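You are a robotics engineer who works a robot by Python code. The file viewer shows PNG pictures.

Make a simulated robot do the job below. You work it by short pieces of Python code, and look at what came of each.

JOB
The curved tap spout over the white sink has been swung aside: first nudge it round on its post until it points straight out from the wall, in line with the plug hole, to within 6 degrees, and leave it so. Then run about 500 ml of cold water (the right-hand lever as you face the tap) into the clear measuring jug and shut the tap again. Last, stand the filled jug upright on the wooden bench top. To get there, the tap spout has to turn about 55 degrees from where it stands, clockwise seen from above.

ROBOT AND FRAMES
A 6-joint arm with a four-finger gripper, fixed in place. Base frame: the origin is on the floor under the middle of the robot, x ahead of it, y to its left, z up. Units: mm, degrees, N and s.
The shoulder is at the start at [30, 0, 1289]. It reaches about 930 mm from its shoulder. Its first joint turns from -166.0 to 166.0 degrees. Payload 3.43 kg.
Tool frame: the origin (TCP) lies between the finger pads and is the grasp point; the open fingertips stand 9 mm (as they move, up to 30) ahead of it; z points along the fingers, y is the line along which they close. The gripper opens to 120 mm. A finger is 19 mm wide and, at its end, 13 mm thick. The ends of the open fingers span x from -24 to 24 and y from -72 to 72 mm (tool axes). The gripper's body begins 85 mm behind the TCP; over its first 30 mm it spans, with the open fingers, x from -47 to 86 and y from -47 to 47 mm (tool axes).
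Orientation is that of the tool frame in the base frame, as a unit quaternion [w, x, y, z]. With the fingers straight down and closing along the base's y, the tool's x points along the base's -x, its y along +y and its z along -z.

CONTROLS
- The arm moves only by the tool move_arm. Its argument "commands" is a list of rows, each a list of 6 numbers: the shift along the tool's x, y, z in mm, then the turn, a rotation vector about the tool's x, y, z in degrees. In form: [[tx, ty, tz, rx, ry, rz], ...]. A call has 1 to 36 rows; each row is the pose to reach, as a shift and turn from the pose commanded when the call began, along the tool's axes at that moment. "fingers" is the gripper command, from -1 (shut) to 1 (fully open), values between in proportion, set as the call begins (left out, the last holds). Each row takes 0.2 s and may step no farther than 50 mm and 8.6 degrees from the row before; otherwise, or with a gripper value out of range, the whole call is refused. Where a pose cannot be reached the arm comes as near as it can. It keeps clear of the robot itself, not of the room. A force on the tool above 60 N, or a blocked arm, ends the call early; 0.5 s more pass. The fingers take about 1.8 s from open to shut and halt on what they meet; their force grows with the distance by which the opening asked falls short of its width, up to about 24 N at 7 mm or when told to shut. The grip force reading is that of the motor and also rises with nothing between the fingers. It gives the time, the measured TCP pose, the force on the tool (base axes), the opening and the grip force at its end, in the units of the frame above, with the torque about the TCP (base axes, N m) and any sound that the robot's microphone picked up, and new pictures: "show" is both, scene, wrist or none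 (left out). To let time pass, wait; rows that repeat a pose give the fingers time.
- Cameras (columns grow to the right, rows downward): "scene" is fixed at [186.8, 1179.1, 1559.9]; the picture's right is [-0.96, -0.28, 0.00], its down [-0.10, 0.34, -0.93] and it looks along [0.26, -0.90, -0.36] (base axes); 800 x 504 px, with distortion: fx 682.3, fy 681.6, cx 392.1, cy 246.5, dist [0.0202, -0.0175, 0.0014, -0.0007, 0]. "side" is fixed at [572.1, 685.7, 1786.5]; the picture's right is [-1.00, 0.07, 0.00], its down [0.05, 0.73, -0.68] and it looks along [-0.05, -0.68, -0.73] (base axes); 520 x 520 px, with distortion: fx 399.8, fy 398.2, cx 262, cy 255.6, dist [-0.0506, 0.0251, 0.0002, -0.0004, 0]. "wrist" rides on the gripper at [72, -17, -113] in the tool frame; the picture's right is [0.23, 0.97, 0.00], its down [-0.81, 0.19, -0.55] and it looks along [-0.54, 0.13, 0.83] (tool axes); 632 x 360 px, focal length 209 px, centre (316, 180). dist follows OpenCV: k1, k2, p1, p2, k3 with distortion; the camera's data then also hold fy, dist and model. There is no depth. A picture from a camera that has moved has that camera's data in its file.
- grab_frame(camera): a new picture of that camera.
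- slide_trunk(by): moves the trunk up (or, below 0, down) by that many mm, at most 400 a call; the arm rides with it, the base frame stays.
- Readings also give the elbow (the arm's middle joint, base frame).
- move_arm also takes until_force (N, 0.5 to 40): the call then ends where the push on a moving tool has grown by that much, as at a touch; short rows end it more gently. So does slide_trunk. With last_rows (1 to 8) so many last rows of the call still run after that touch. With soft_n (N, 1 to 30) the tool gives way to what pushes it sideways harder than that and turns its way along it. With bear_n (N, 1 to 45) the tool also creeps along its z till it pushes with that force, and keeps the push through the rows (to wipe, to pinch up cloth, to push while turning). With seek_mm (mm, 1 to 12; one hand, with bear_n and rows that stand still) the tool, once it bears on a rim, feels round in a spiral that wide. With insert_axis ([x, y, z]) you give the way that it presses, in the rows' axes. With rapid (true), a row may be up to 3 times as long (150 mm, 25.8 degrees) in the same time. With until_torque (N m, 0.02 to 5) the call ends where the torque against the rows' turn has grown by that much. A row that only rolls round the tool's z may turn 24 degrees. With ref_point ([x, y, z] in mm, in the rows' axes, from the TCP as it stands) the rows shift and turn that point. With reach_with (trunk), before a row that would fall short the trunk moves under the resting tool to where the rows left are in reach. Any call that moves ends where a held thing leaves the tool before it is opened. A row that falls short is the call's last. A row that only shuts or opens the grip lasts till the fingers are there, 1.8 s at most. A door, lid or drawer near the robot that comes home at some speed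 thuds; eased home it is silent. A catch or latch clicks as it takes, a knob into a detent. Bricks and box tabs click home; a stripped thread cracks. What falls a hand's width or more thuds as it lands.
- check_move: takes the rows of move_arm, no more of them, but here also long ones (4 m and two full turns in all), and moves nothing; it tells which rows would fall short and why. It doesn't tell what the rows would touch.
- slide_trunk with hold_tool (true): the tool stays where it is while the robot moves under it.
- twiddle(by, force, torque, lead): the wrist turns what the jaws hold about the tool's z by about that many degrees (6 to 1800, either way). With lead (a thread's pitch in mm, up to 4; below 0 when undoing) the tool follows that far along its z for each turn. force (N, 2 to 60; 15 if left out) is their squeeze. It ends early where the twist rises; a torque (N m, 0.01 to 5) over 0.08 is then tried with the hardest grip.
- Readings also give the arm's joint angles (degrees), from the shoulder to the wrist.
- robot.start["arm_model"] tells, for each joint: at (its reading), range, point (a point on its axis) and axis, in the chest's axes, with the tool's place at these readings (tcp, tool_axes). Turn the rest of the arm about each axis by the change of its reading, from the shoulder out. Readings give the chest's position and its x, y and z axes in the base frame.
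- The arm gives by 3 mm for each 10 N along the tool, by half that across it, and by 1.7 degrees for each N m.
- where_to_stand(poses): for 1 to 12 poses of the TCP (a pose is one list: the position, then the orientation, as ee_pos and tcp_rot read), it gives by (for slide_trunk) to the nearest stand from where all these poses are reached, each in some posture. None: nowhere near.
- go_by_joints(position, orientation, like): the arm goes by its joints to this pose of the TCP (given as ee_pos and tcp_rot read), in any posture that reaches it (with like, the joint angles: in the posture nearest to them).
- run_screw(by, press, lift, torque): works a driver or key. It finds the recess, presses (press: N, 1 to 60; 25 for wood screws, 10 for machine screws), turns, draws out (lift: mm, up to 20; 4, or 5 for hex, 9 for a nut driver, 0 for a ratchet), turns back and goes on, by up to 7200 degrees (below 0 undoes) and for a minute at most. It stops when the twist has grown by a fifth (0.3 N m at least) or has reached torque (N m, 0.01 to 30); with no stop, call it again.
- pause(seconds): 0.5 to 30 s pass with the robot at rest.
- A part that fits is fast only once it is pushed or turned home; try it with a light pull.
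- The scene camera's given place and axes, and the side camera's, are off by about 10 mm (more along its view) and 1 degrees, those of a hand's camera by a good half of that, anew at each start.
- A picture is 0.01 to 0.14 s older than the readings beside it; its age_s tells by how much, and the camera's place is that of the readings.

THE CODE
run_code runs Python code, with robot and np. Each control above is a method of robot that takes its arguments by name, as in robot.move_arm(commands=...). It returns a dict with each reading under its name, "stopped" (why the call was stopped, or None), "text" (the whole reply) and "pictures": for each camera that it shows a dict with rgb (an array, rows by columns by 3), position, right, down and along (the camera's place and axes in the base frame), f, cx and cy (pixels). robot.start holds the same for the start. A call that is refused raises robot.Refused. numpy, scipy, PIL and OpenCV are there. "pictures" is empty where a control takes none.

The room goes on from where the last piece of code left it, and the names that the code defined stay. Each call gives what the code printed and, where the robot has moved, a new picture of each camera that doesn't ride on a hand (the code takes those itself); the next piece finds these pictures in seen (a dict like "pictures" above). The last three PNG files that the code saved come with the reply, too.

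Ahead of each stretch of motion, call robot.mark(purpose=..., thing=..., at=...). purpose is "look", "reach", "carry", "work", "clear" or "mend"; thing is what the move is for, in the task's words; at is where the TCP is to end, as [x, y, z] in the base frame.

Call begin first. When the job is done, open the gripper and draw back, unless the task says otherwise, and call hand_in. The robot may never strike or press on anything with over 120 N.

Request:
begin()

```text
The code runs in /workdir/runs/start0.
t: 0.0
ee_pos: [483.6, 246.6, 1253.4]
tcp_rot: [0.001, 0.0, 1.0, -0.001]
force: [-0.8, 0.4, 0.0]
torque: [0.01, 0.01, 0.0]
finger_gap: 119.8
gripper_force: 0.0
joint angles: [-28.5, 27.9, 0.0, 83.2, 0.0, 68.9, 28.5]
elbow: [206.2, 93.6, 1584.8]
trunk travel left (down, up): [-200.0, 240.0]
chest position: [0.4, 0.8, 1287.3]
chest axes: [[1.0, 0.0004, 0.0], [-0.0004, 1.0, 0.0], [0.0, 0.0, 1.0]]
at 0 s; pictures: scene, side
```

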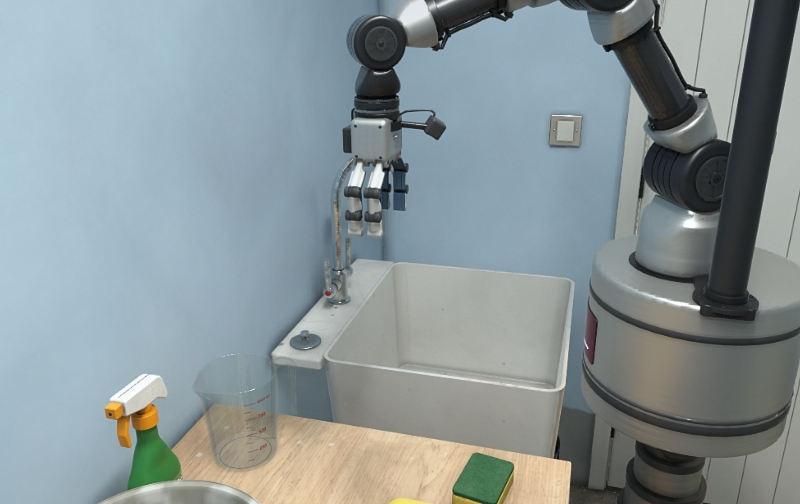

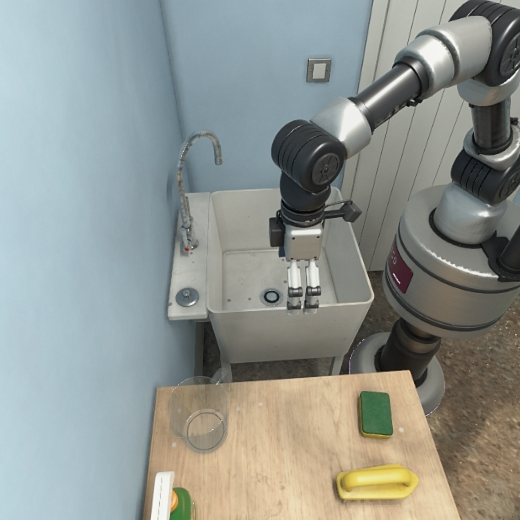

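```python
import numpy as np, cv2
from PIL import Image
print({k:(v if k!='pictures' else None) for k,v in robot.start.items()})
P={}
for c in ['scene','side','wrist']:
    r=robot.grab_frame(camera=c)
    p=r['pictures'][c]; P[c]=p
    print(c,{k:v for k,v in p.items() if k!='rgb'})
    im=Image.fromarray(p['rgb']); im=im.resize((im.width*2,im.height*2),Image.LANCZOS); im.save(f'{c}0.png')
```

```text
{'stopped': None, 'text': 't: 0.0\nee_pos: [483.6, 246.6, 1253.4]\ntcp_rot: [0.001, 0.0, 1.0, -0.001]\nforce: [-0.8, 0.4, 0.0]\ntorque: [0.01, 0.01, 0.0]\nfinger_gap: 119.8\ngripper_force: 0.0\njoint angles: [-28.5, 27.9, 0.0, 83.2, 0.0, 68.9, 28.5]\nelbow: [206.2, 93.6, 1584.8]\ntrunk travel left (down, up): [-200.0, 240.0]\nchest position: [0.4, 0.8, 1287.3]\nchest axes: [[1.0, 0.0004, 0.0], [-0.0004, 1.0, 0.0], [0.0, 0.0, 1.0]]', 't': 0.0, 'ee_pos': [483.6, 246.6, 1253.4], 'tcp_rot': [0.001, 0.0, 1.0, -0.001], 'force': [-0.8, 0.4, 0.0], 'torque': [0.01, 0.01, 0.0], 'finger_gap': 119.8, 'gripper_force': 0.0, 'joint angles': [-28.5, 27.9, 0.0, 83.2, 0.0, 68.9, 28.5], 'elbow': [206.2, 93.6, 1584.8], 'trunk travel left (down, up)': [-200.0, 240.0], 'chest position': [0.4, 0.8, 1287.3], 'chest axes': [[1.0, 0.0004, 0.0], [-0.0004, 1.0, 0.0], [0.0, 0.0, 1.0]], 'pictures': None, 'arm_model': {'at': [-28.48, 27.9, 0.0, 83.15, 0.0, 68.95, 28.46], 'range': [[-164.0, 164.0], [-84.0, 118.0], [0.0, 0.0], [2.0, 147.0], [-164.0, 164.0], [-115.0, 115.0], [-172.0, 172.0]], 'point': [[30.0, 0.0, -163.8], [30.0, 0.0, 0.0], [73.6, 23.7, 93.8], [204.2, 94.5, 295.2], [301.6, 147.3, 292.2], [483.6, 246.1, 212.5], [483.6, 246.1, 142.5]], 'axis': [[0.0, 0.0, -1.0], [-0.4768, 0.879, 0.0], [0.0, 0.0, 0.0], [-0.4768, 0.879, 0.0], [0.8204, 0.445, -0.3592], [-0.4768, 0.879, -0.0001], [0.0, 0.0, -1.0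]], 'slides': [False, False, False, False, False, False, False], 'tcp': [483.6, 246.0, -35.5], 'tool_axes': [[-1.0, -0.0004, 0.0], [-0.0004, 1.0, 0.0], [0.0, 0.0, -1.0]]}}
scene {'position': array([ 186.8, 1179.1, 1559.9]), 'right': array([-0.9612, -0.2757,  0.    ]), 'down': array([-0.098 ,  0.3418, -0.9346]), 'along': array([ 0.2577, -0.8984, -0.3556]), 'f': 682.3, 'cx': 392.1, 'cy': 246.5, 'fy': 681.6, 'dist': array([ 0.0202, -0.0175,  0.0014, -0.0007,  0.    ]), 'model': 'radial', 'age_s': 0.069}
side {'position': array([ 572.1,  685.7, 1786.5]), 'right': array([-0.9973,  0.0736,  0.    ]), 'down': array([ 0.0537,  0.7274, -0.6841]), 'along': array([-0.0504, -0.6822, -0.7294]), 'f': 399.8, 'cx': 262.0, 'cy': 255.6, 'fy': 398.2, 'dist': array([-0.0506,  0.0251,  0.0002, -0.0004,  0.    ]), 'model': 'radial', 'age_s': 0.075}
wrist {'position': array([ 410.4,  229. , 1366.3]), 'right': array([-2.311e-01,  9.729e-01, -1.000e-04]), 'down': array([0.811 , 0.1928, 0.5523]), 'along': array([ 0.5374,  0.1275, -0.8336]), 'f': 209.0, 'cx': 316.0, 'cy': 180.0, 'age_s': 0.048}
at 0 s; pictures: scene0.png, side0.png, wrist0.png
```

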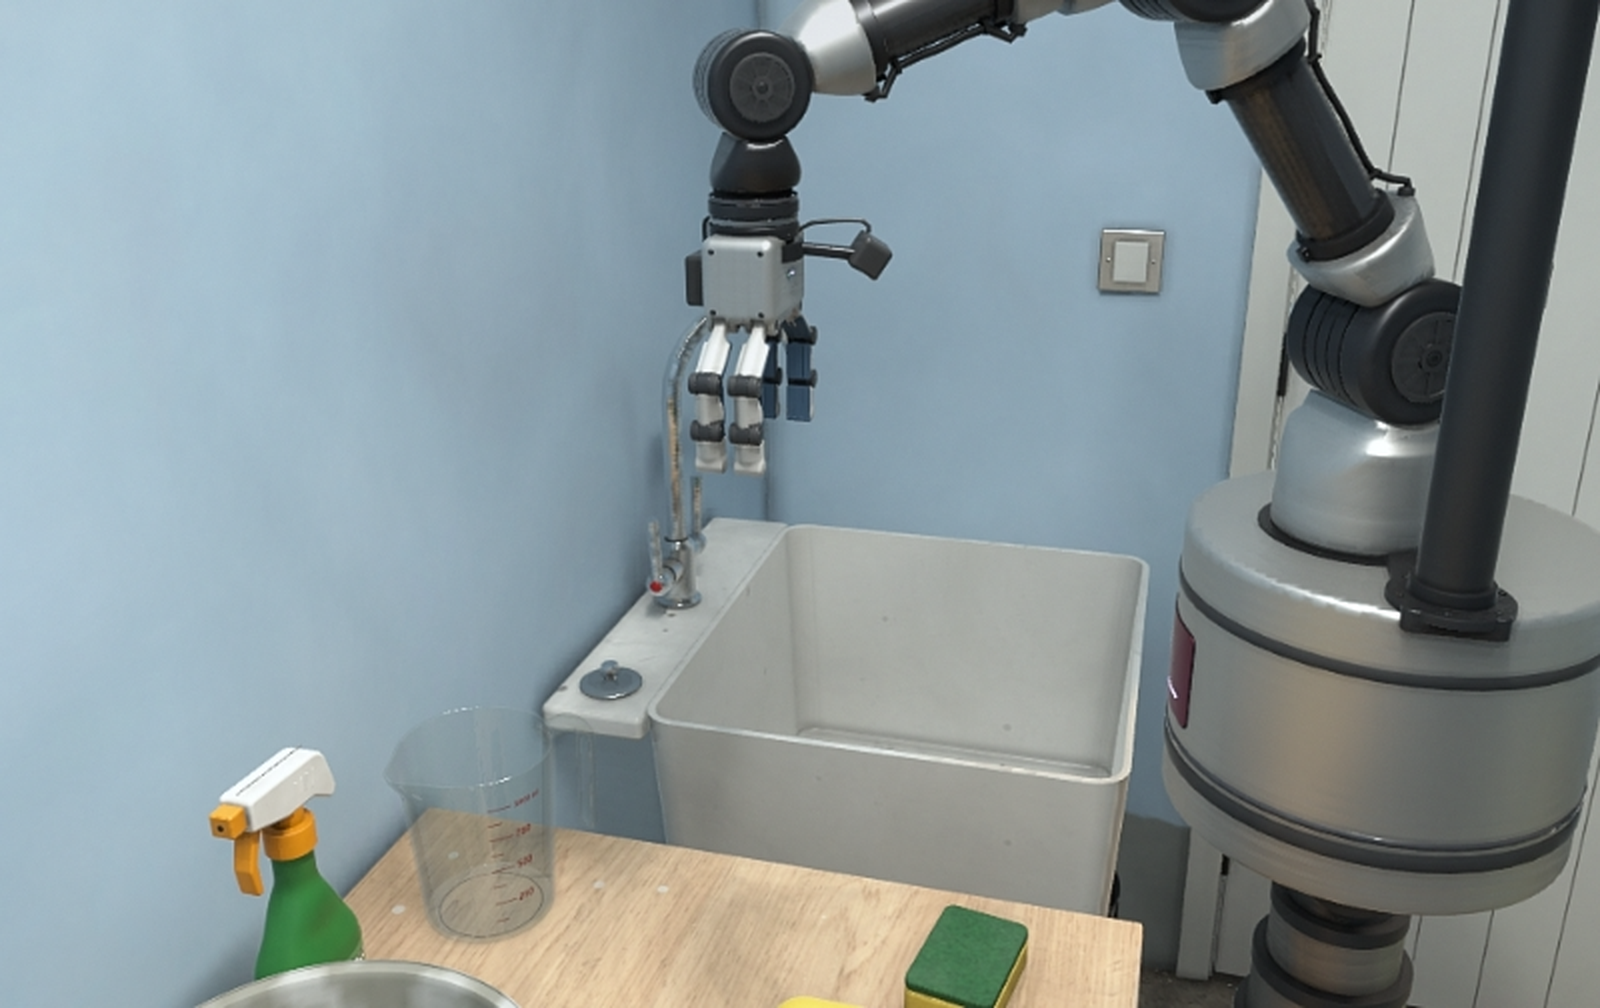

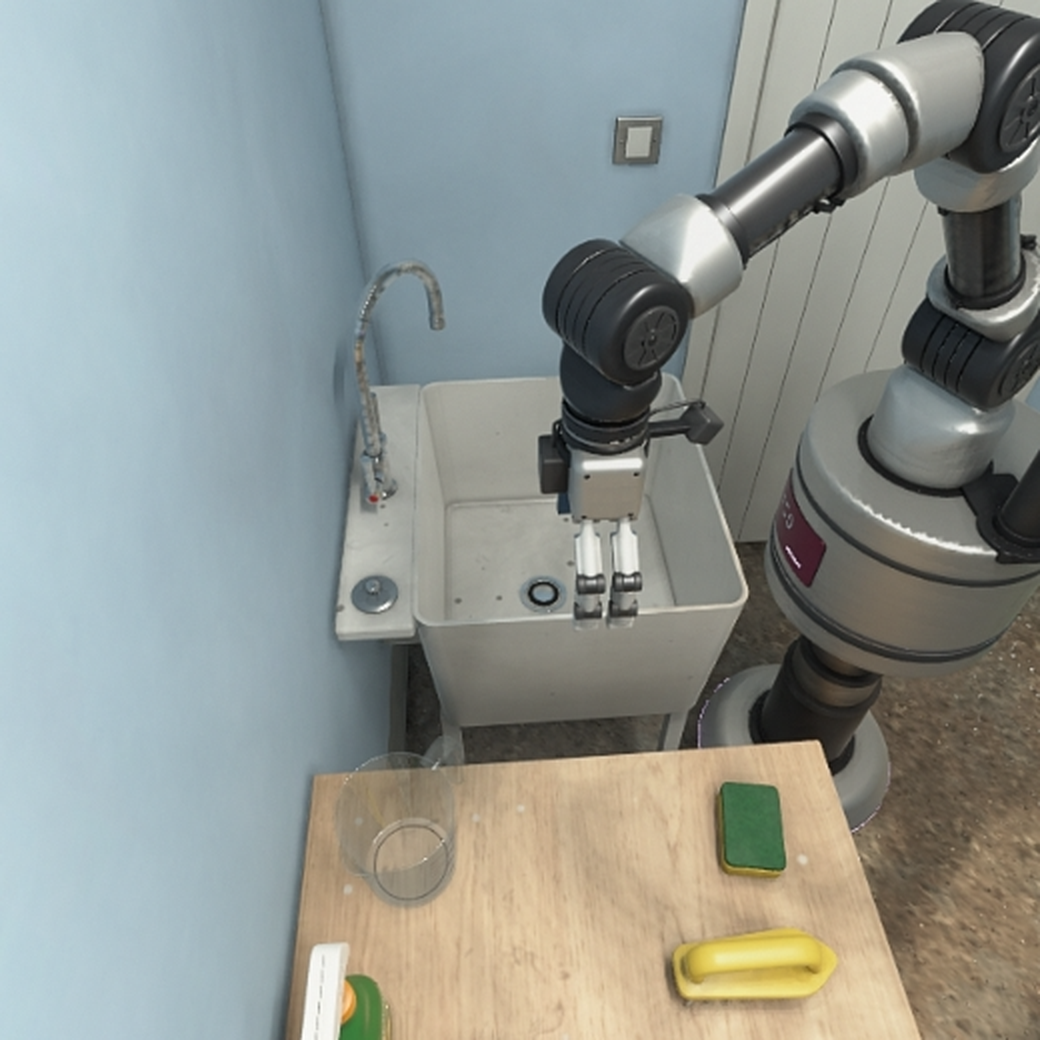

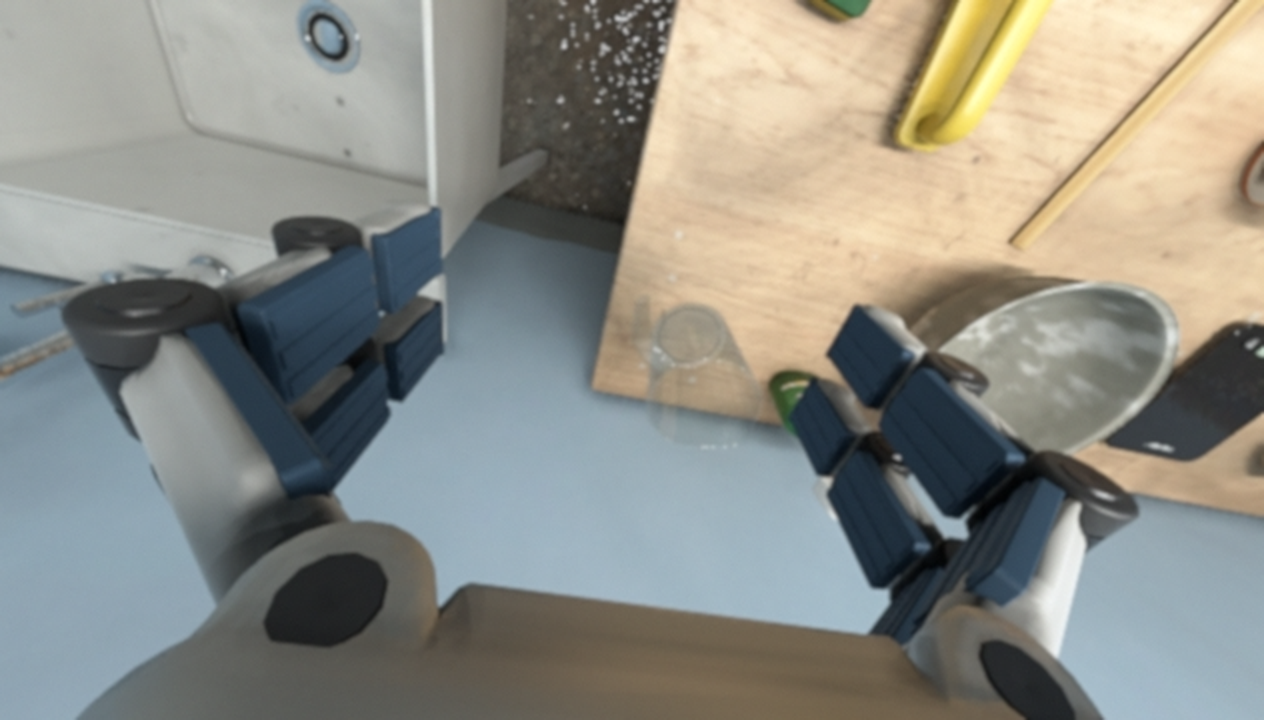

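```python
from scipy.spatial.transform import Rotation as Rot
from PIL import ImageDraw
def crop(p,x0,y0,x1,y1,s,name,grid=10,pts=None,enh=False):
    a=p['rgb'] if isinstance(p,dict) else p
    a=np.asarray(a).astype(np.uint8)
    im=Image.fromarray(a).crop((x0,y0,x1,y1))
    if enh:
        from PIL import ImageOps
        im=ImageOps.autocontrast(im,cutoff=0.5)
    im=im.resize(((x1-x0)*s,(y1-y0)*s),Image.BICUBIC)
    d=ImageDraw.Draw(im)
    if grid:
        for x in range((x0//grid+1)*grid,x1,grid):
            X=(x-x0+0.5)*s; d.line([(X,0),(X,8)],fill=(255,0,0)); d.text((X-8,9),str(x),fill=(255,0,0))
        for y in range((y0//grid+1)*grid,y1,grid):
            Y=(y-y0+0.5)*s; d.line([(0,Y),(8,Y)],fill=(255,0,0)); d.text((10,Y-5),str(y),fill=(255,0,0))
    if pts is not None:
        for q in pts:
            X=(q[0]-x0+0.5)*s;Y=(q[1]-y0+0.5)*s
            d.ellipse([X-1.5,Y-1.5,X+1.5,Y+1.5],fill=(255,0,255))
    im.save(name)
def avg(cam,n=8):
    ps=[robot.grab_frame(camera=cam)['pictures'][cam] for _ in range(n)]
    p=dict(ps[-1]); p['rgb']=np.mean([q['rgb'].astype(float) for q in ps],0).round().astype(np.uint8); return p
A0={c:avg(c) for c in ['scene','side','wrist']}
crop(A0['scene'],260,140,420,380,5,'a.png')
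crop(A0['side'],150,115,290,330,5,'b.png')
crop(A0['scene'],180,340,320,480,7,'c.png')
```

```text
at 0 s; pictures: a.png, b.png, c.png
```

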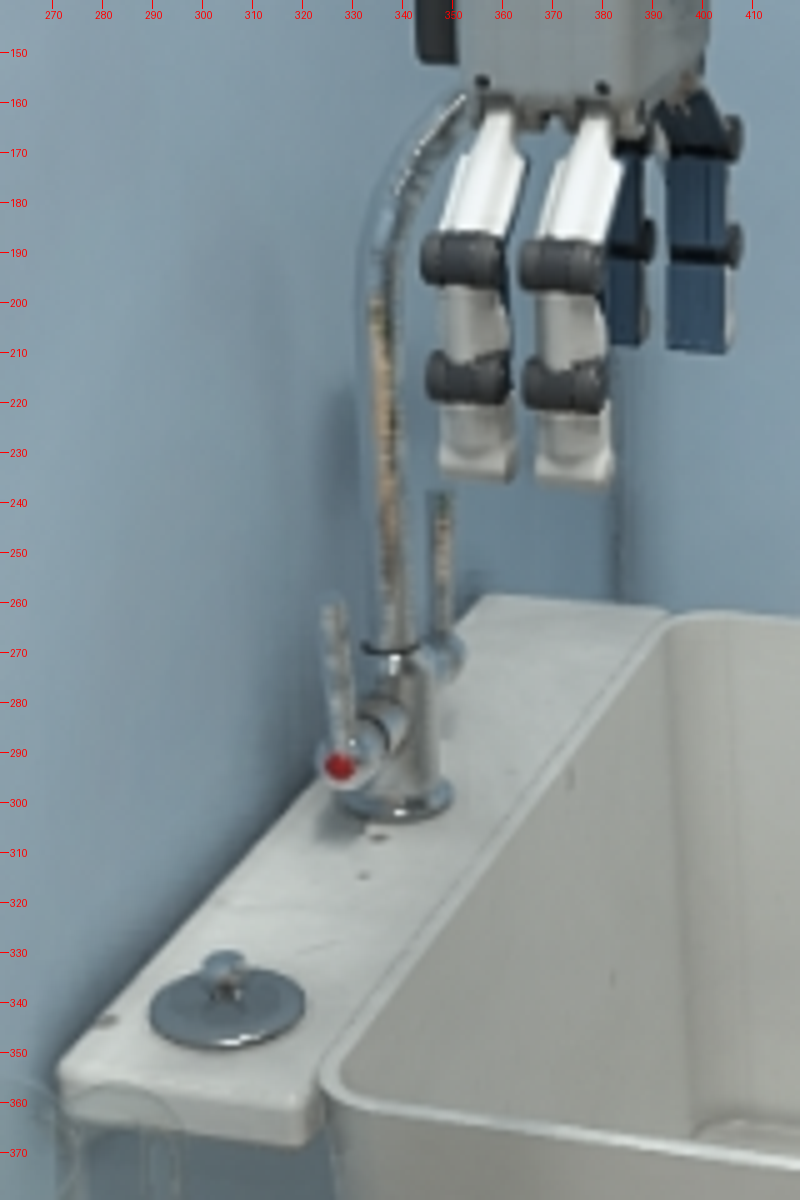

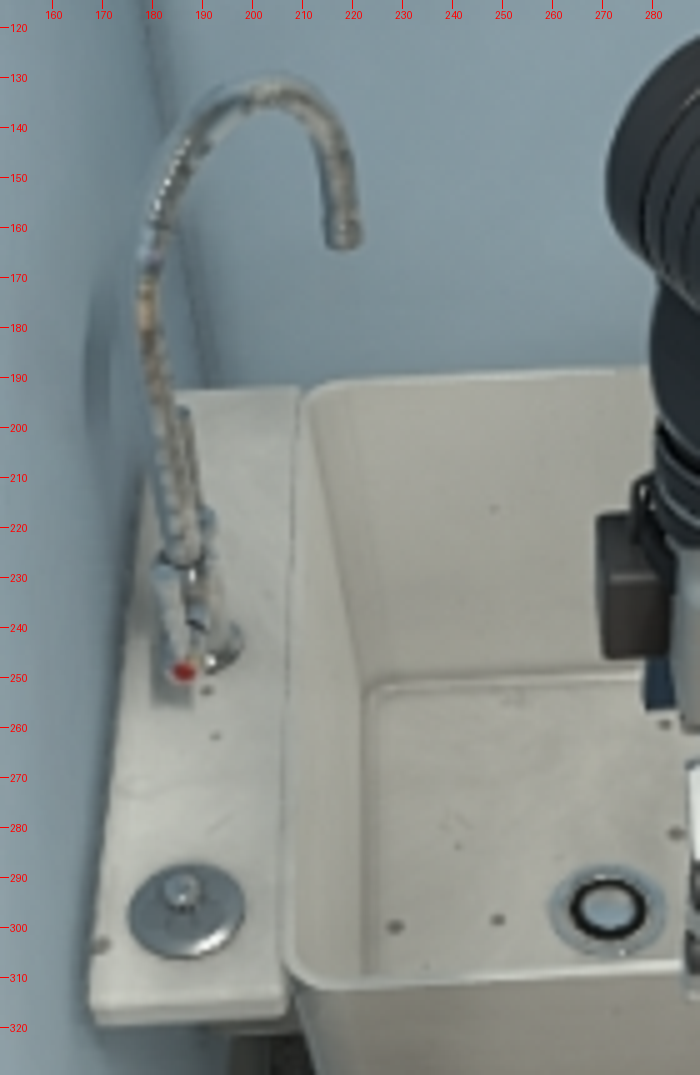

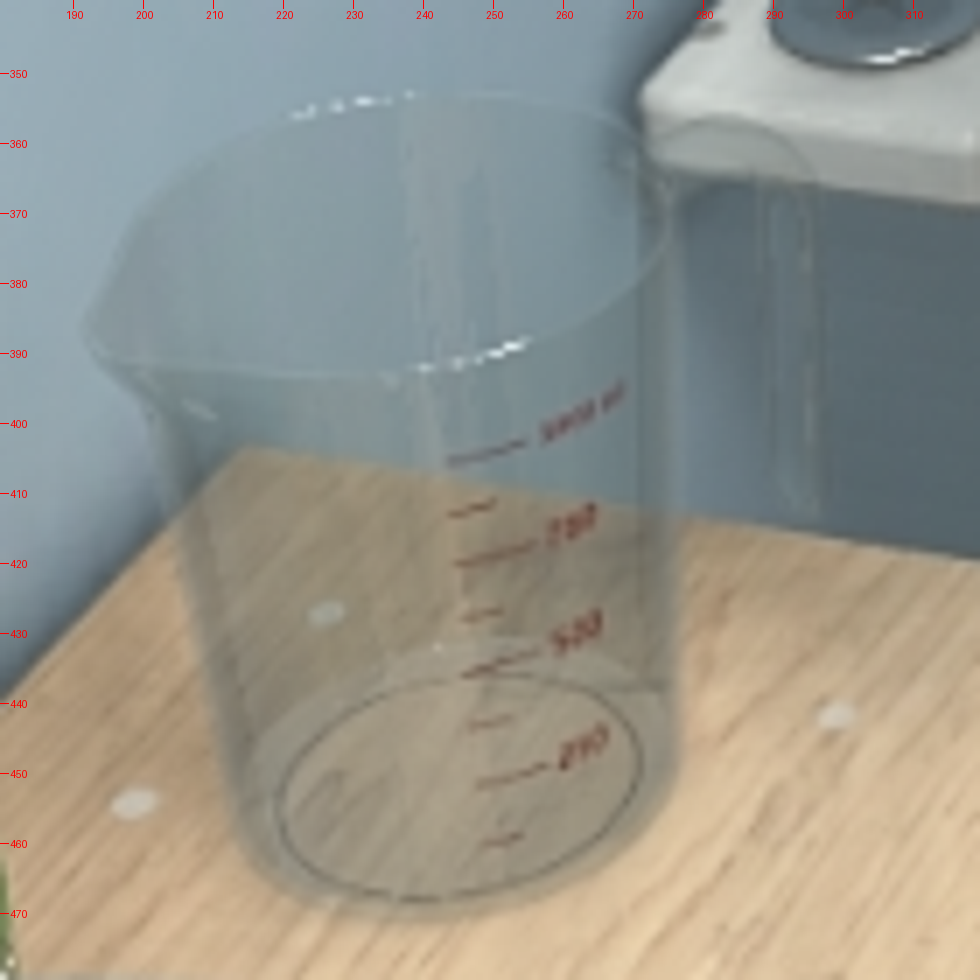

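```python
crop(A0['side'],145,355,275,470,8,'a.png')
crop(A0['wrist'],280,100,420,240,7,'b.png',enh=True)
crop(A0['wrist'],0,0,280,200,5,'c.png',grid=20)
```

```text
at 0 s; pictures: a.png, b.png, c.png
```

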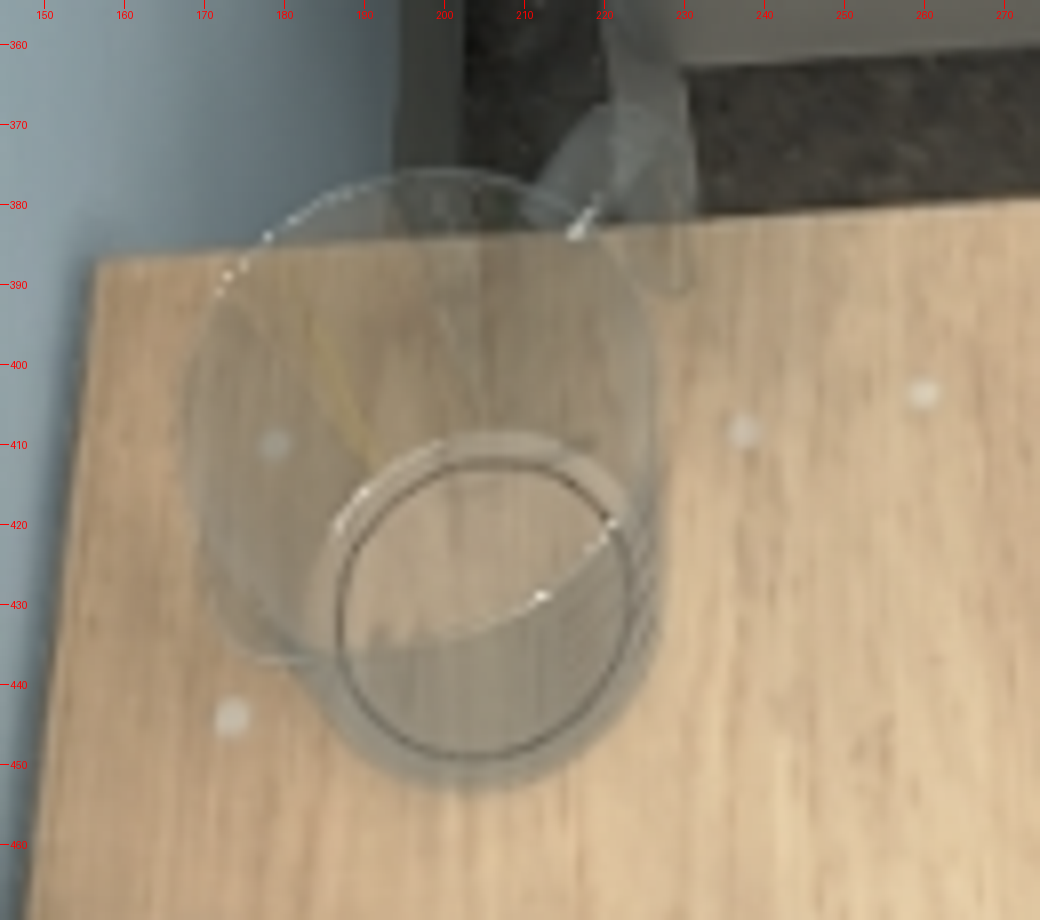

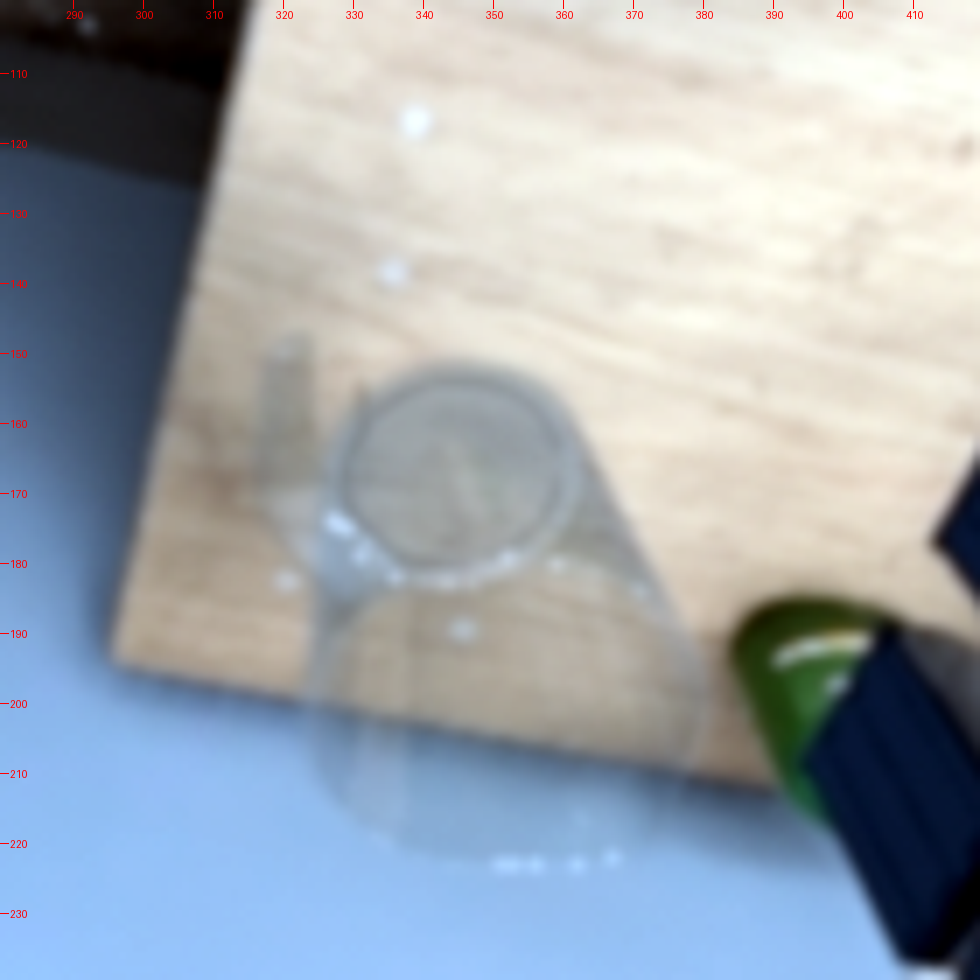

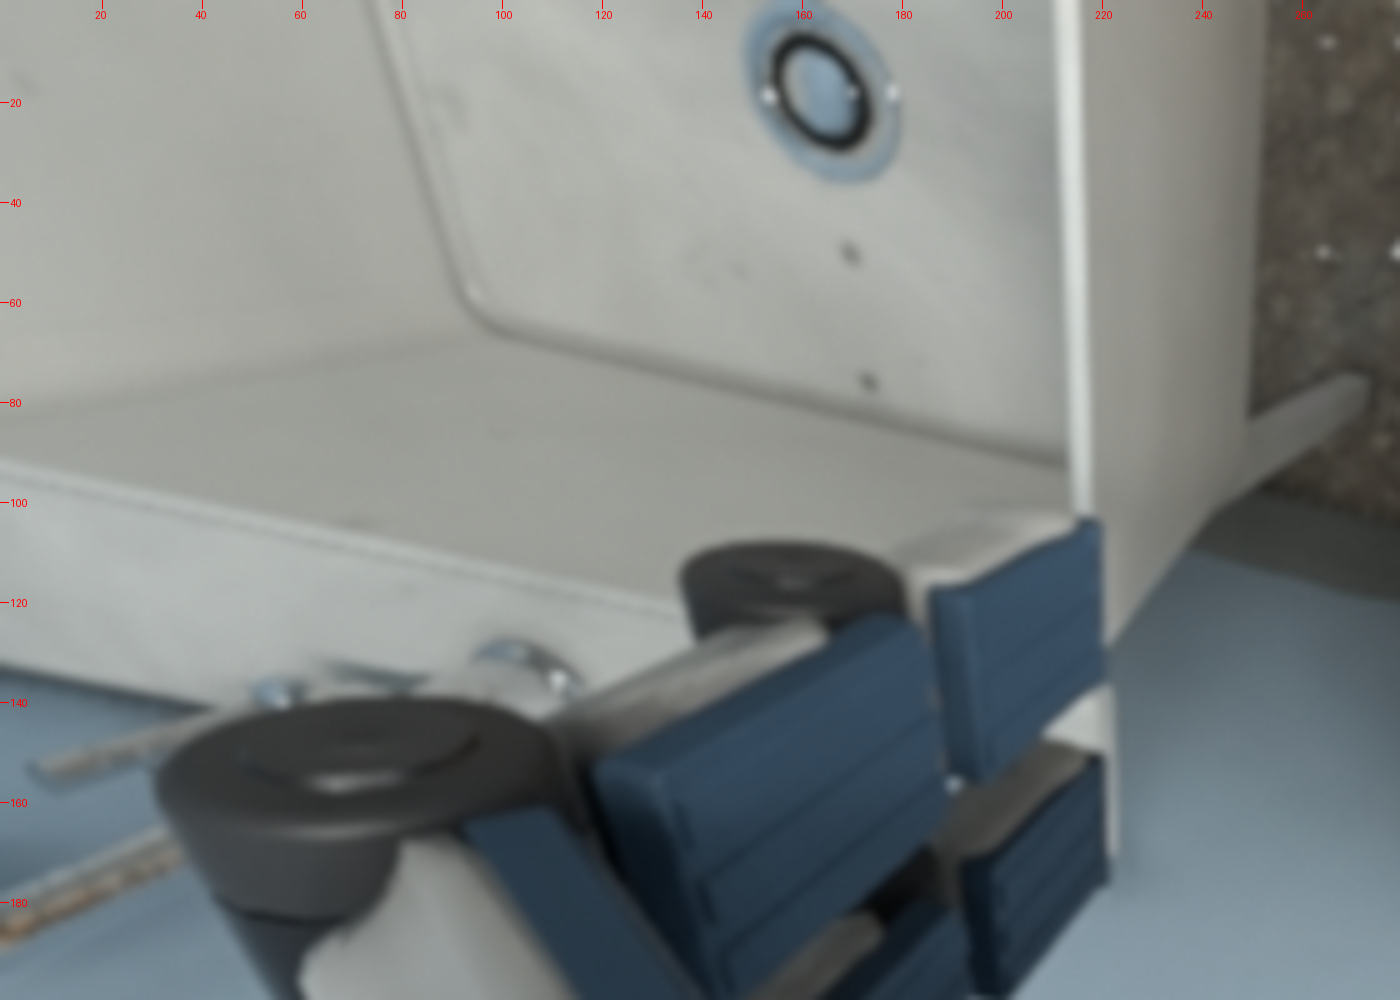

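```python
crop(A0['side'],260,200,380,330,8,'a.png')
crop(A0['scene'],330,90,460,245,7,'b.png')
crop(A0['scene'],270,240,600,504,4,'c.png',grid=20)
```

```text
at 0 s; pictures: a.png, b.png, c.png
```

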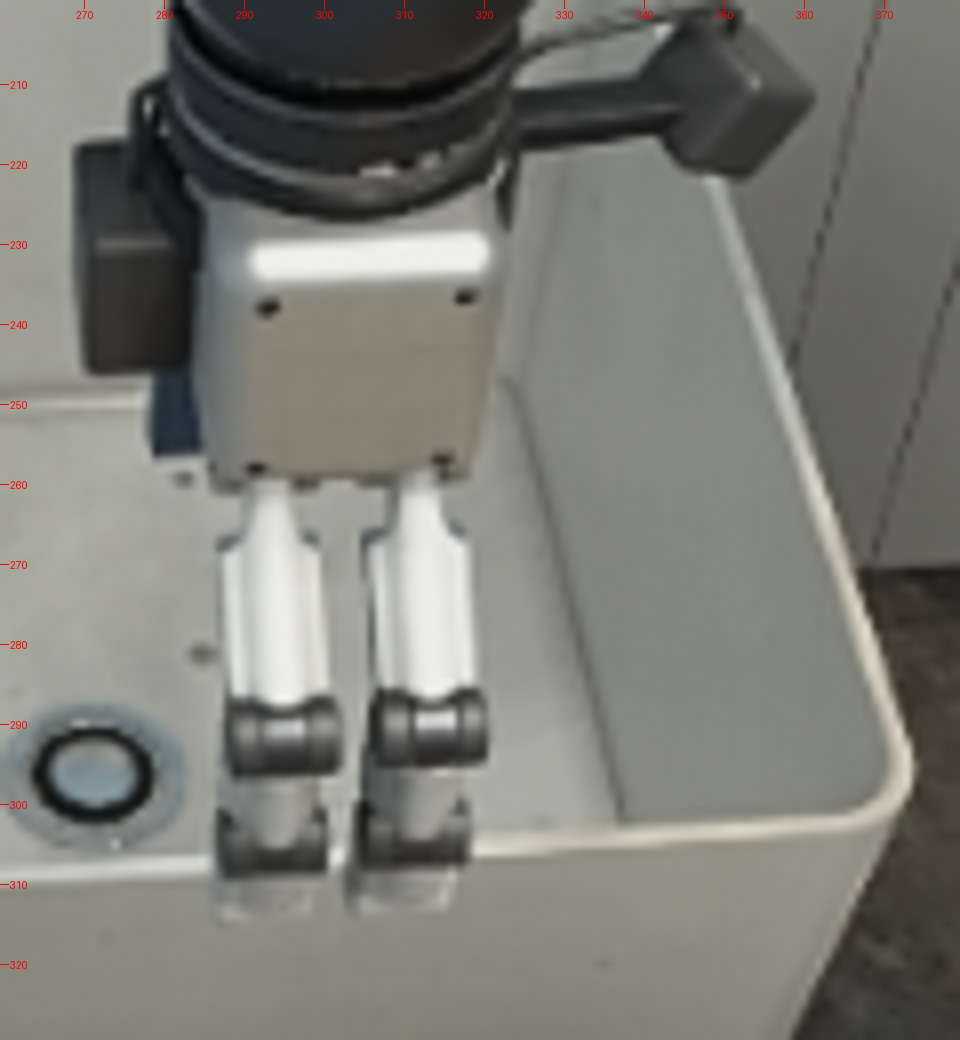

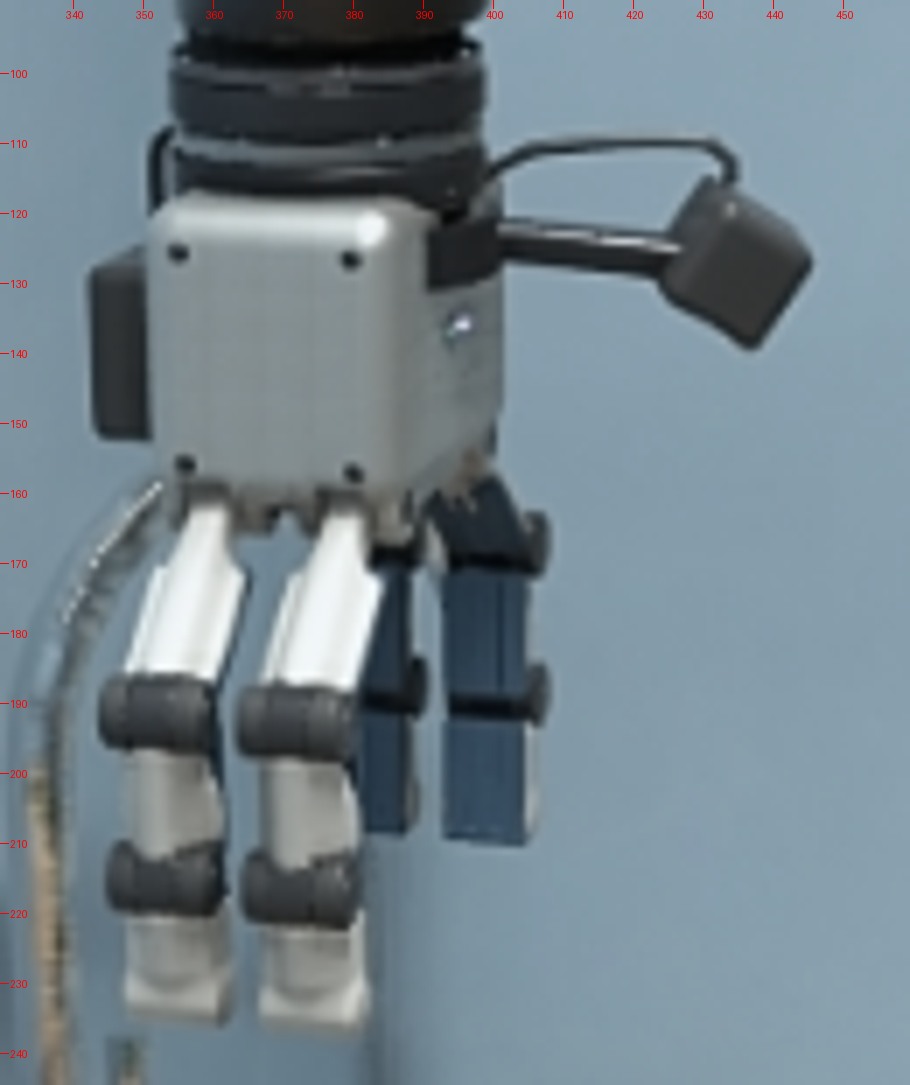

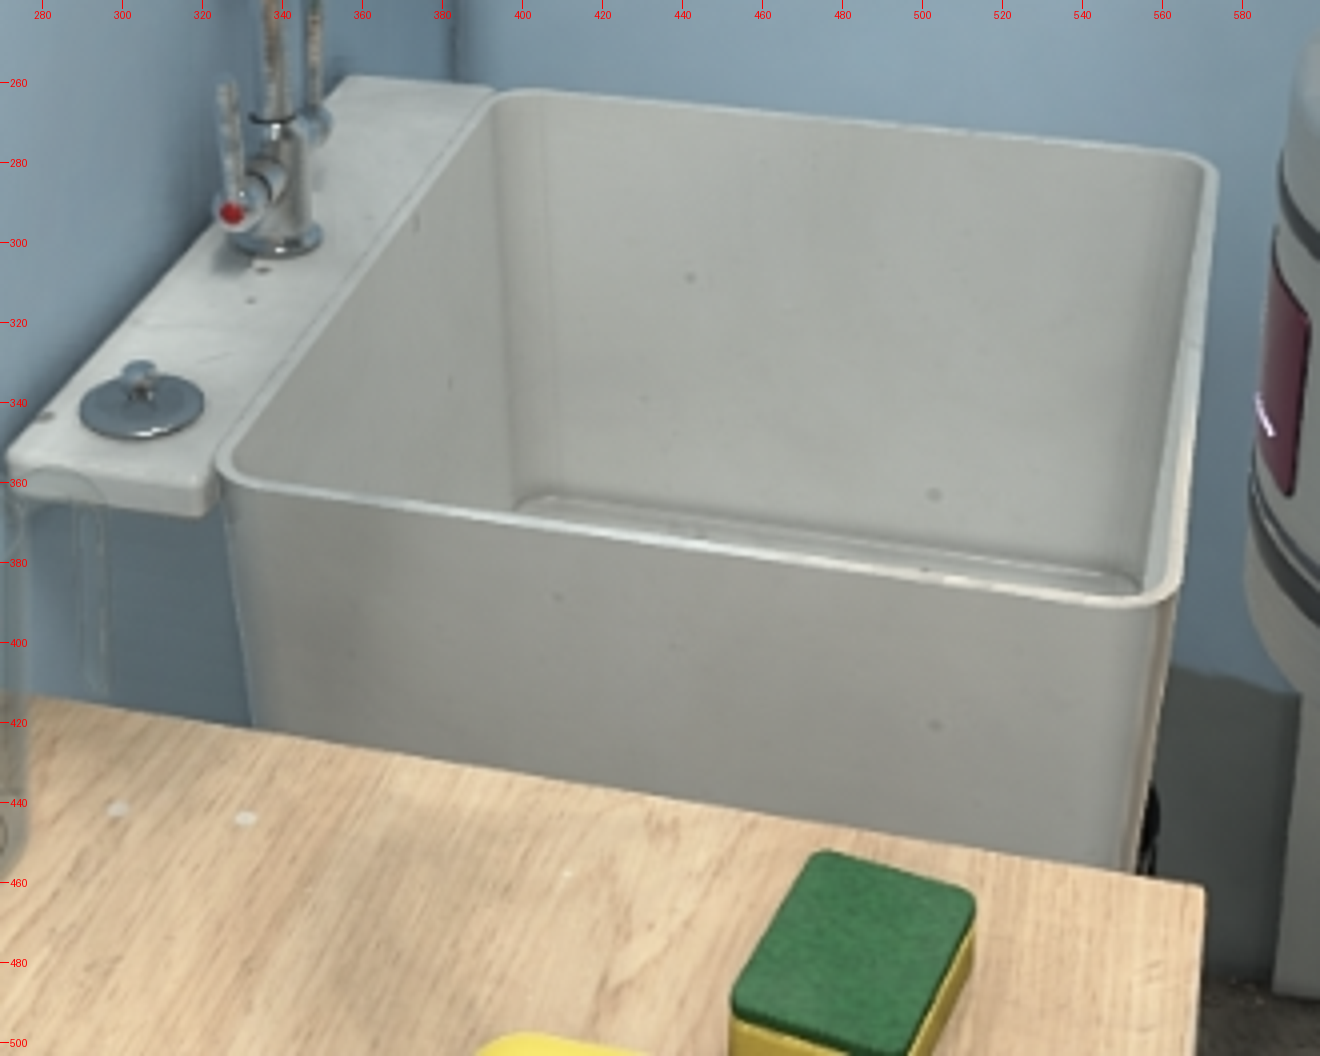

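```python
from scipy.optimize import least_squares
def camdict(p):
    R=np.array([p['right'],p['down'],p['along']],float)
    U,_,Vt=np.linalg.svd(R); R=U@Vt
    return dict(R=R,c=np.array(p['position'],float),f=p['f'],fy=p.get('fy',p['f']),cx=p['cx'],cy=p['cy'],dist=np.array(p.get('dist',np.zeros(5)),float))
def proj(C,X):
    X=np.atleast_2d(np.array(X,float)); q=(X-C['c'])@C['R'].T
    x=q[:,0]/q[:,2];y=q[:,1]/q[:,2];k1,k2,p1,p2,k3=C['dist'];r2=x*x+y*y
    rad=1+k1*r2+k2*r2**2+k3*r2**3
    xd=x*rad+2*p1*x*y+p2*(r2+2*x*x); yd=y*rad+p1*(r2+2*y*y)+2*p2*x*y
    return np.stack([C['f']*xd+C['cx'],C['fy']*yd+C['cy']],1)
def ray(C,uv):
    K=np.array([[C['f'],0,C['cx']],[0,C['fy'],C['cy']],[0,0,1]])
    n=cv2.undistortPoints(np.array([[uv]],float),K,C['dist'])[0,0]
    d=C['R'].T@np.array([n[0],n[1],1]); return d/np.linalg.norm(d)
def tri(obs):
    A=np.zeros((3,3));b=np.zeros(3)
    for C,uv in obs:
        d=ray(C,uv);M=np.eye(3)-np.outer(d,d);A+=M;b+=M@C['c']
    return np.linalg.solve(A,b)
def onplane(C,uv,ax,val):
    d=ray(C,uv);t=(val-C['c'][ax])/d[ax];return C['c']+t*d
def adj(C,d):
    D=dict(C); D['R']=Rot.from_rotvec(np.radians(d[3:6])).as_matrix()@C['R']; D['c']=C['c']+C['R'].T@d[:3]; return D
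C0={c:camdict(A0[c]) for c in A0}
O={'red':dict(scene=(327.3,292.7),side=(186.3,248.9)),
's1':dict(scene=(335.3,306.9),side=(190.9,252.7)),
's2':dict(scene=(332.1,314.7),side=(192.5,261.7)),
's3':dict(scene=(280.7,343.7),side=(169.7,303.5)),
'knob':dict(scene=(304.3,332.7),side=(185.9,292.5)),
'A':dict(scene=(226.1,427.1),side=(178.9,410.0),wrist=(320.5,182.4)),
'B':dict(scene=(198.6,454.2),side=(173.6,444.3),wrist=(345.6,189.4)),
'C':dict(scene=(298.9,441.8),side=(237.5,408.5),wrist=(335.6,138.4)),
'D':dict(scene=(331.0,444.2),side=(260.1,403.8),wrist=(338.8,116.8)),
'bb':dict(scene=(214.2,403.2),side=(156.5,387.0),wrist=(295.5,193.8)),
'bf':dict(scene=(570.7,461.0),side=(409.7,370.3)),
'fw':dict(scene=(442.0,308.8),side=(248.3,216.3)),
'lf':dict(scene=(393,261.5),side=(209.5,191.9)),
'TL':dict(scene=(355.1,125.5),side=(292.9,237.9)),
'TR':dict(scene=(379.6,126.5),side=(317.6,236.5)),
'BL':dict(scene=(356.1,155.9),side=(291.5,258.0)),
'BR':dict(scene=(379.9,156.9),side=(314.9,256.9)),
'sw':dict(scene=(565.2,130.3),side=(318.6,69.8)),
'drain':dict(side=(270.9,296.3),wrist=(163.9,17.9)),
'f1':dict(side=(249.1,298.5),wrist=(169.5,50.3)),
'f2':dict(side=(228.5,299.9),wrist=(173.1,75.9)),
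}
names=list(O)
X0=np.array([tri([(C0[c],uv) for c,uv in O[n].items()]) for n in names])
for n,x in zip(names,X0): print(n,x.round(0),[np.round(proj(C0[c],x)[0]-uv,1) for c,uv in O[n].items()])
tcp0=np.array([483.6,246.6,1253.4])
known=[('scene',tcp0+[24,-60,-9],None),('scene',tcp0+[-24,-60,-9],(404.5,209.8)),('scene',tcp0+[-5,-60,-9],(392.6,209.2)),
('scene',tcp0+[24,72,-9],(347.6,234.5)),('scene',tcp0+[-24,72,-9],(380.3,235.8)),('side',tcp0+[24,72,-9],(286.6,314)),('side',tcp0+[-24,72,-9],(315.5,312.6))]
for c,x,uv in known: print(c,proj(C0[c],x).round(1),uv)
```

```text
red [ 748. -216.  872.] [array([ 0.3, -0.1]), array([-0.2,  0.2])]
s1 [ 742. -249.  820.] [array([ 0.3, -0.1]), array([-0.2,  0.1])]
s2 [ 735. -208.  819.] [array([ 0.3, -0.1]), array([-0.2,  0.1])]
s3 [795. -44. 817.] [array([ 0., -0.]), array([-0.,  0.])]
knob [745. -62. 843.] [array([ 0.2, -0.1]), array([-0.1,  0.1])]
A [734. 314. 865.] [array([-2.9, -4.5]), array([1.5, 4. ]), array([-1.9, -1.7])]
B [740. 391. 866.] [array([-3. , -5.2]), array([1.7, 4.4]), array([-2. , -1.7])]
C [598. 319. 864.] [array([-2.5, -3.5]), array([1.9, 3.7]), array([-2.3, -1.1])]
D [544. 311. 864.] [array([-2.4, -3.2]), array([2.1, 3.5]), array([-2.5, -0.8])]
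bb [793. 251. 862.] [array([-2.9, -4.4]), array([1.2, 3.7]), array([-1.7, -1.8])]
bf [162. 240. 853.] [array([-0.6,  0.4]), array([ 0.4, -0.3])]
fw [ 537. -562.  695.] [array([ 0.1, -0. ]), array([-0.,  0.])]
lf [ 685. -572.  821.] [array([ 0.3, -0.2]), array([-0.2,  0.2])]
TL [ 498.  275. 1379.] [array([ 1.3, -0.8]), array([-1.1,  1. ])]
TR [ 462.  275. 1380.] [array([ 1.3, -0.9]), array([-1.1,  1. ])]
BL [ 498.  274. 1336.] [array([ 1.2, -0.7]), array([-1. ,  0.9])]
BR [ 462.  276. 1337.] [array([ 1.2, -0.8]), array([-1. ,  0.9])]
sw [ 246. -834. 1176.] [array([ 0.4, -0.4]), array([-0.3,  0.4])]
drain [ 464. -249.  547.] [array([1.1, 0.9]), array([-1.3,  1.2])]
f1 [ 550. -244.  549.] [array([0.8, 0.9]), array([-1.2,  0.8])]
f2 [ 630. -245.  545.] [array([0.8, 1. ]), array([-1.3,  0.7])]
scene [[370.3 198.9]] None
scene [[399.4 201.4]] (404.5, 209.8)
scene [[387.8 200.4]] (392.6, 209.2)
scene [[342.  224.9]] (347.6, 234.5)
scene [[374.3 228. ]] (380.3, 235.8)
side [[284.9 317.1]] (286.6, 314)
side [[314.1 315.2]] (315.5, 312.6)
at 0 s; pictures: none, as the robot has not moved
```

```python
known=known[1:]
cams=['scene','side','wrist']
def unpack(v):
    Cs={c:adj(C0[c],v[6*i:6*i+6]) for i,c in enumerate(cams)}
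    return Cs,dict(zip(names,v[18:].reshape(-1,3)))
def res(v):
    Cs,X=unpack(v);r=[]
    for n in names:
        for c,uv in O[n].items(): r+=list((proj(Cs[c],X[n])[0]-uv)/0.4)
    for c,x,uv in known: r+=list((proj(Cs[c],x)[0]-uv)/1.0)
    for i,c in enumerate(cams):
        s=0.55 if c=='wrist' else 1
        r+=list(v[6*i:6*i+3]/(np.array([7,7,12])*s))+list(v[6*i+3:6*i+6]/(0.7*s))
    for g in [['A','B','C','D','bb','bf'],['s1','s2','s3','lf']]:
        z=np.array([X[n][2] for n in g]); r+=list((z-z.mean())/1.0)
    r+=[((X['TL'][0]+X['TR'][0])/2-483.6)/0.7,((X['BL'][0]+X['BR'][0])/2-483.6)/0.7]
    return np.array(r)
s=least_squares(res,np.r_[np.zeros(18),X0.ravel()],x_scale='jac')
Cs,X=unpack(s.x); print(s.cost,s.x[:18].reshape(3,6).round(2))
for n in names: print(n,X[n].round(0),[np.round(proj(Cs[c],X[n])[0]-uv,1) for c,uv in O[n].items()])
for c,x,uv in known: print(c,proj(Cs[c],x).round(1),uv)
```

```text
7.366891716807658 [[ -3.07  -6.78  -1.68  -0.31   0.32  -0.75]
 [ -0.95   2.01 -10.75   0.06   0.18   0.02]
 [ -1.41   4.51   7.95   0.34   0.32   0.17]]
red [ 747. -177.  908.] [array([-0.,  0.]), array([ 0., -0.])]
s1 [ 742. -210.  857.] [array([0. , 0.1]), array([-0. , -0.1])]
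s2 [ 735. -169.  857.] [array([ 0. , -0.1]), array([-0. ,  0.1])]
s3 [793.  -9. 857.] [array([-0.1, -0.1]), array([0.1, 0. ])]
knob [744. -29. 879.] [array([ 0., -0.]), array([-0.,  0.])]
A [742. 316. 875.] [array([-0.,  0.]), array([-0.1,  0.1]), array([-0.1, -0.1])]
B [749. 392. 875.] [array([-0.,  0.]), array([-0.1,  0.1]), array([-0.1, -0.2])]
C [606. 321. 875.] [array([ 0.1, -0. ]), array([-0., -0.]), array([0.1, 0.1])]
D [553. 313. 875.] [array([ 0.1, -0. ]), array([ 0. , -0.1]), array([0.1, 0.1])]
bb [800. 255. 874.] [array([-0.1, -0.2]), array([0.1, 0.1]), array([0., 0.])]
bf [175. 257. 875.] [array([0.1, 0.1]), array([-0.2, -0.1])]
fw [ 544. -516.  732.] [array([-0.,  0.]), array([ 0., -0.])]
lf [ 688. -525.  857.] [array([0. , 0.2]), array([-0. , -0.1])]
TL [ 501.  290. 1394.] [array([-0.1,  0.1]), array([ 0.1, -0.1])]
TR [ 466.  290. 1394.] [array([-0.,  0.]), array([ 0., -0.])]
BL [ 501.  290. 1351.] [array([-0.,  0.]), array([ 0., -0.])]
BR [ 466.  291. 1352.] [array([ 0., -0.]), array([-0.,  0.])]
sw [ 256. -803. 1192.] [array([-0.,  0.]), array([ 0., -0.])]
drain [ 474. -246.  550.] [array([0.1, 0.1]), array([-0.1,  0.1])]
f1 [ 559. -240.  554.] [array([-0., -0.]), array([ 0., -0.])]
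f2 [ 639. -241.  550.] [array([0., 0.]), array([-0.,  0.])]
scene [[404.5 209.3]] (404.5, 209.8)
scene [[393.  208.5]] (392.6, 209.2)
scene [[347.8 234. ]] (347.6, 234.5)
scene [[380.1 236.7]] (380.3, 235.8)
side [[286.3 314.5]] (286.6, 314)
side [[315.1 312.7]] (315.5, 312.6)
at 0 s; pictures: none, as the robot has not moved
```

```python
S,D_,W0=Cs['scene'],Cs['side'],Cs['wrist']
def T2(a,b): 
    x=tri([(S,a),(D_,b)]); return x.round(1),(proj(S,x)[0]-a).round(1),(proj(D_,x)[0]-b).round(1)
print('base',onplane(S,(339.2,298.5),2,860),onplane(D_,(192,243),2,860))
print('collar',T2((337.5,268.8),(185.7,225.5)))
print('cold top',T2((347.5,238),(186,196)), tri([(S,(347.5,238)),(D_,(186,196)),(W0,(6.5,155))]))
print('hot top',T2((326,259.5),(181.5,228)))
for n,uv in dict(nl=(323.5,356),nr=(565,388),fr=(574,281),near1=(400,368.5),near2=(520,388),far1=(420,263),far2=(540,274.5),l1=(360,306),r1=(570,330)).items(): print(n,onplane(S,uv,2,857).round(0))
for n,uv in dict(n1=(230,311.5),n2=(350,303),r1=(373,290),r2=(355,235),f1=(230,190),l1=(208,250),wl=(167.5,315),wl2=(176,230)).items(): print(n,onplane(D_,uv,2,857).round(0))
# jug
print('jug base', onplane(S,(244.7,452),2,877),onplane(D_,(204.8,430.4),2,877),onplane(W0,(344,166.7),2,877))
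print('spout',T2((191.5,387),(176,436.5)))
print('handle bottom',T2((294,412),(228,391)),tri([(S,(294,412)),(D_,(228,391)),(W0,(321,147))]))
crop(A0['side'],165,120,235,265,8,'a.png',enh=True)
crop(A0['scene'],310,225,370,315,12,'b.png',enh=True)
crop(A0['scene'],180,340,320,480,7,'c.png',enh=True)
```

```text
base [ 746.94696053 -251.17453027  860.        ] [ 739.64885527 -250.68509759  860.        ]
collar (array([ 749.1, -252.6,  938. ]), array([-0.2,  0.1]), array([ 0.2, -0.1]))
cold top (array([ 747.6, -333.2,  990.5]), array([ 0.7, -0.3]), array([-0.5,  0.4])) [ 747.30238168 -330.96546552  991.67649243]
hot top (array([ 751. , -187.9,  987.1]), array([-0.1,  0.1]), array([ 0.1, -0.1]))
nl [683.  18. 857.]
nr [194.  16. 857.]
fr [ 196. -510.  857.]
near1 [515.  27. 857.]
near2 [276.  37. 857.]
far1 [ 612. -534.  857.]
far2 [ 284. -532.  857.]
l1 [ 686. -229.  857.]
r1 [ 194. -228.  857.]
n1 [619.  31. 857.]
n2 [273.  27. 857.]
r1 [194. -15. 857.]
r2 [ 193. -252.  857.]
f1 [ 610. -530.  857.]
l1 [ 687. -217.  857.]
wl [796.  31. 857.]
wl2 [ 798. -321.  857.]
jug base [678.3767837  370.20350053 877.        ] [680.49814078 366.81111997 877.        ] [676.87518116 364.51801327 877.        ]
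spout (array([ 717.2,  429.3, 1027.7]), array([ 1. , -0.3]), array([-0.7,  0.6]))
handle bottom (array([625.1, 292.2, 909.9]), array([-0.1,  0. ]), array([ 0.1, -0. ])) [625.34341811 288.30971556 905.17106871]
at 0 s; pictures: a.png, b.png, c.png
```

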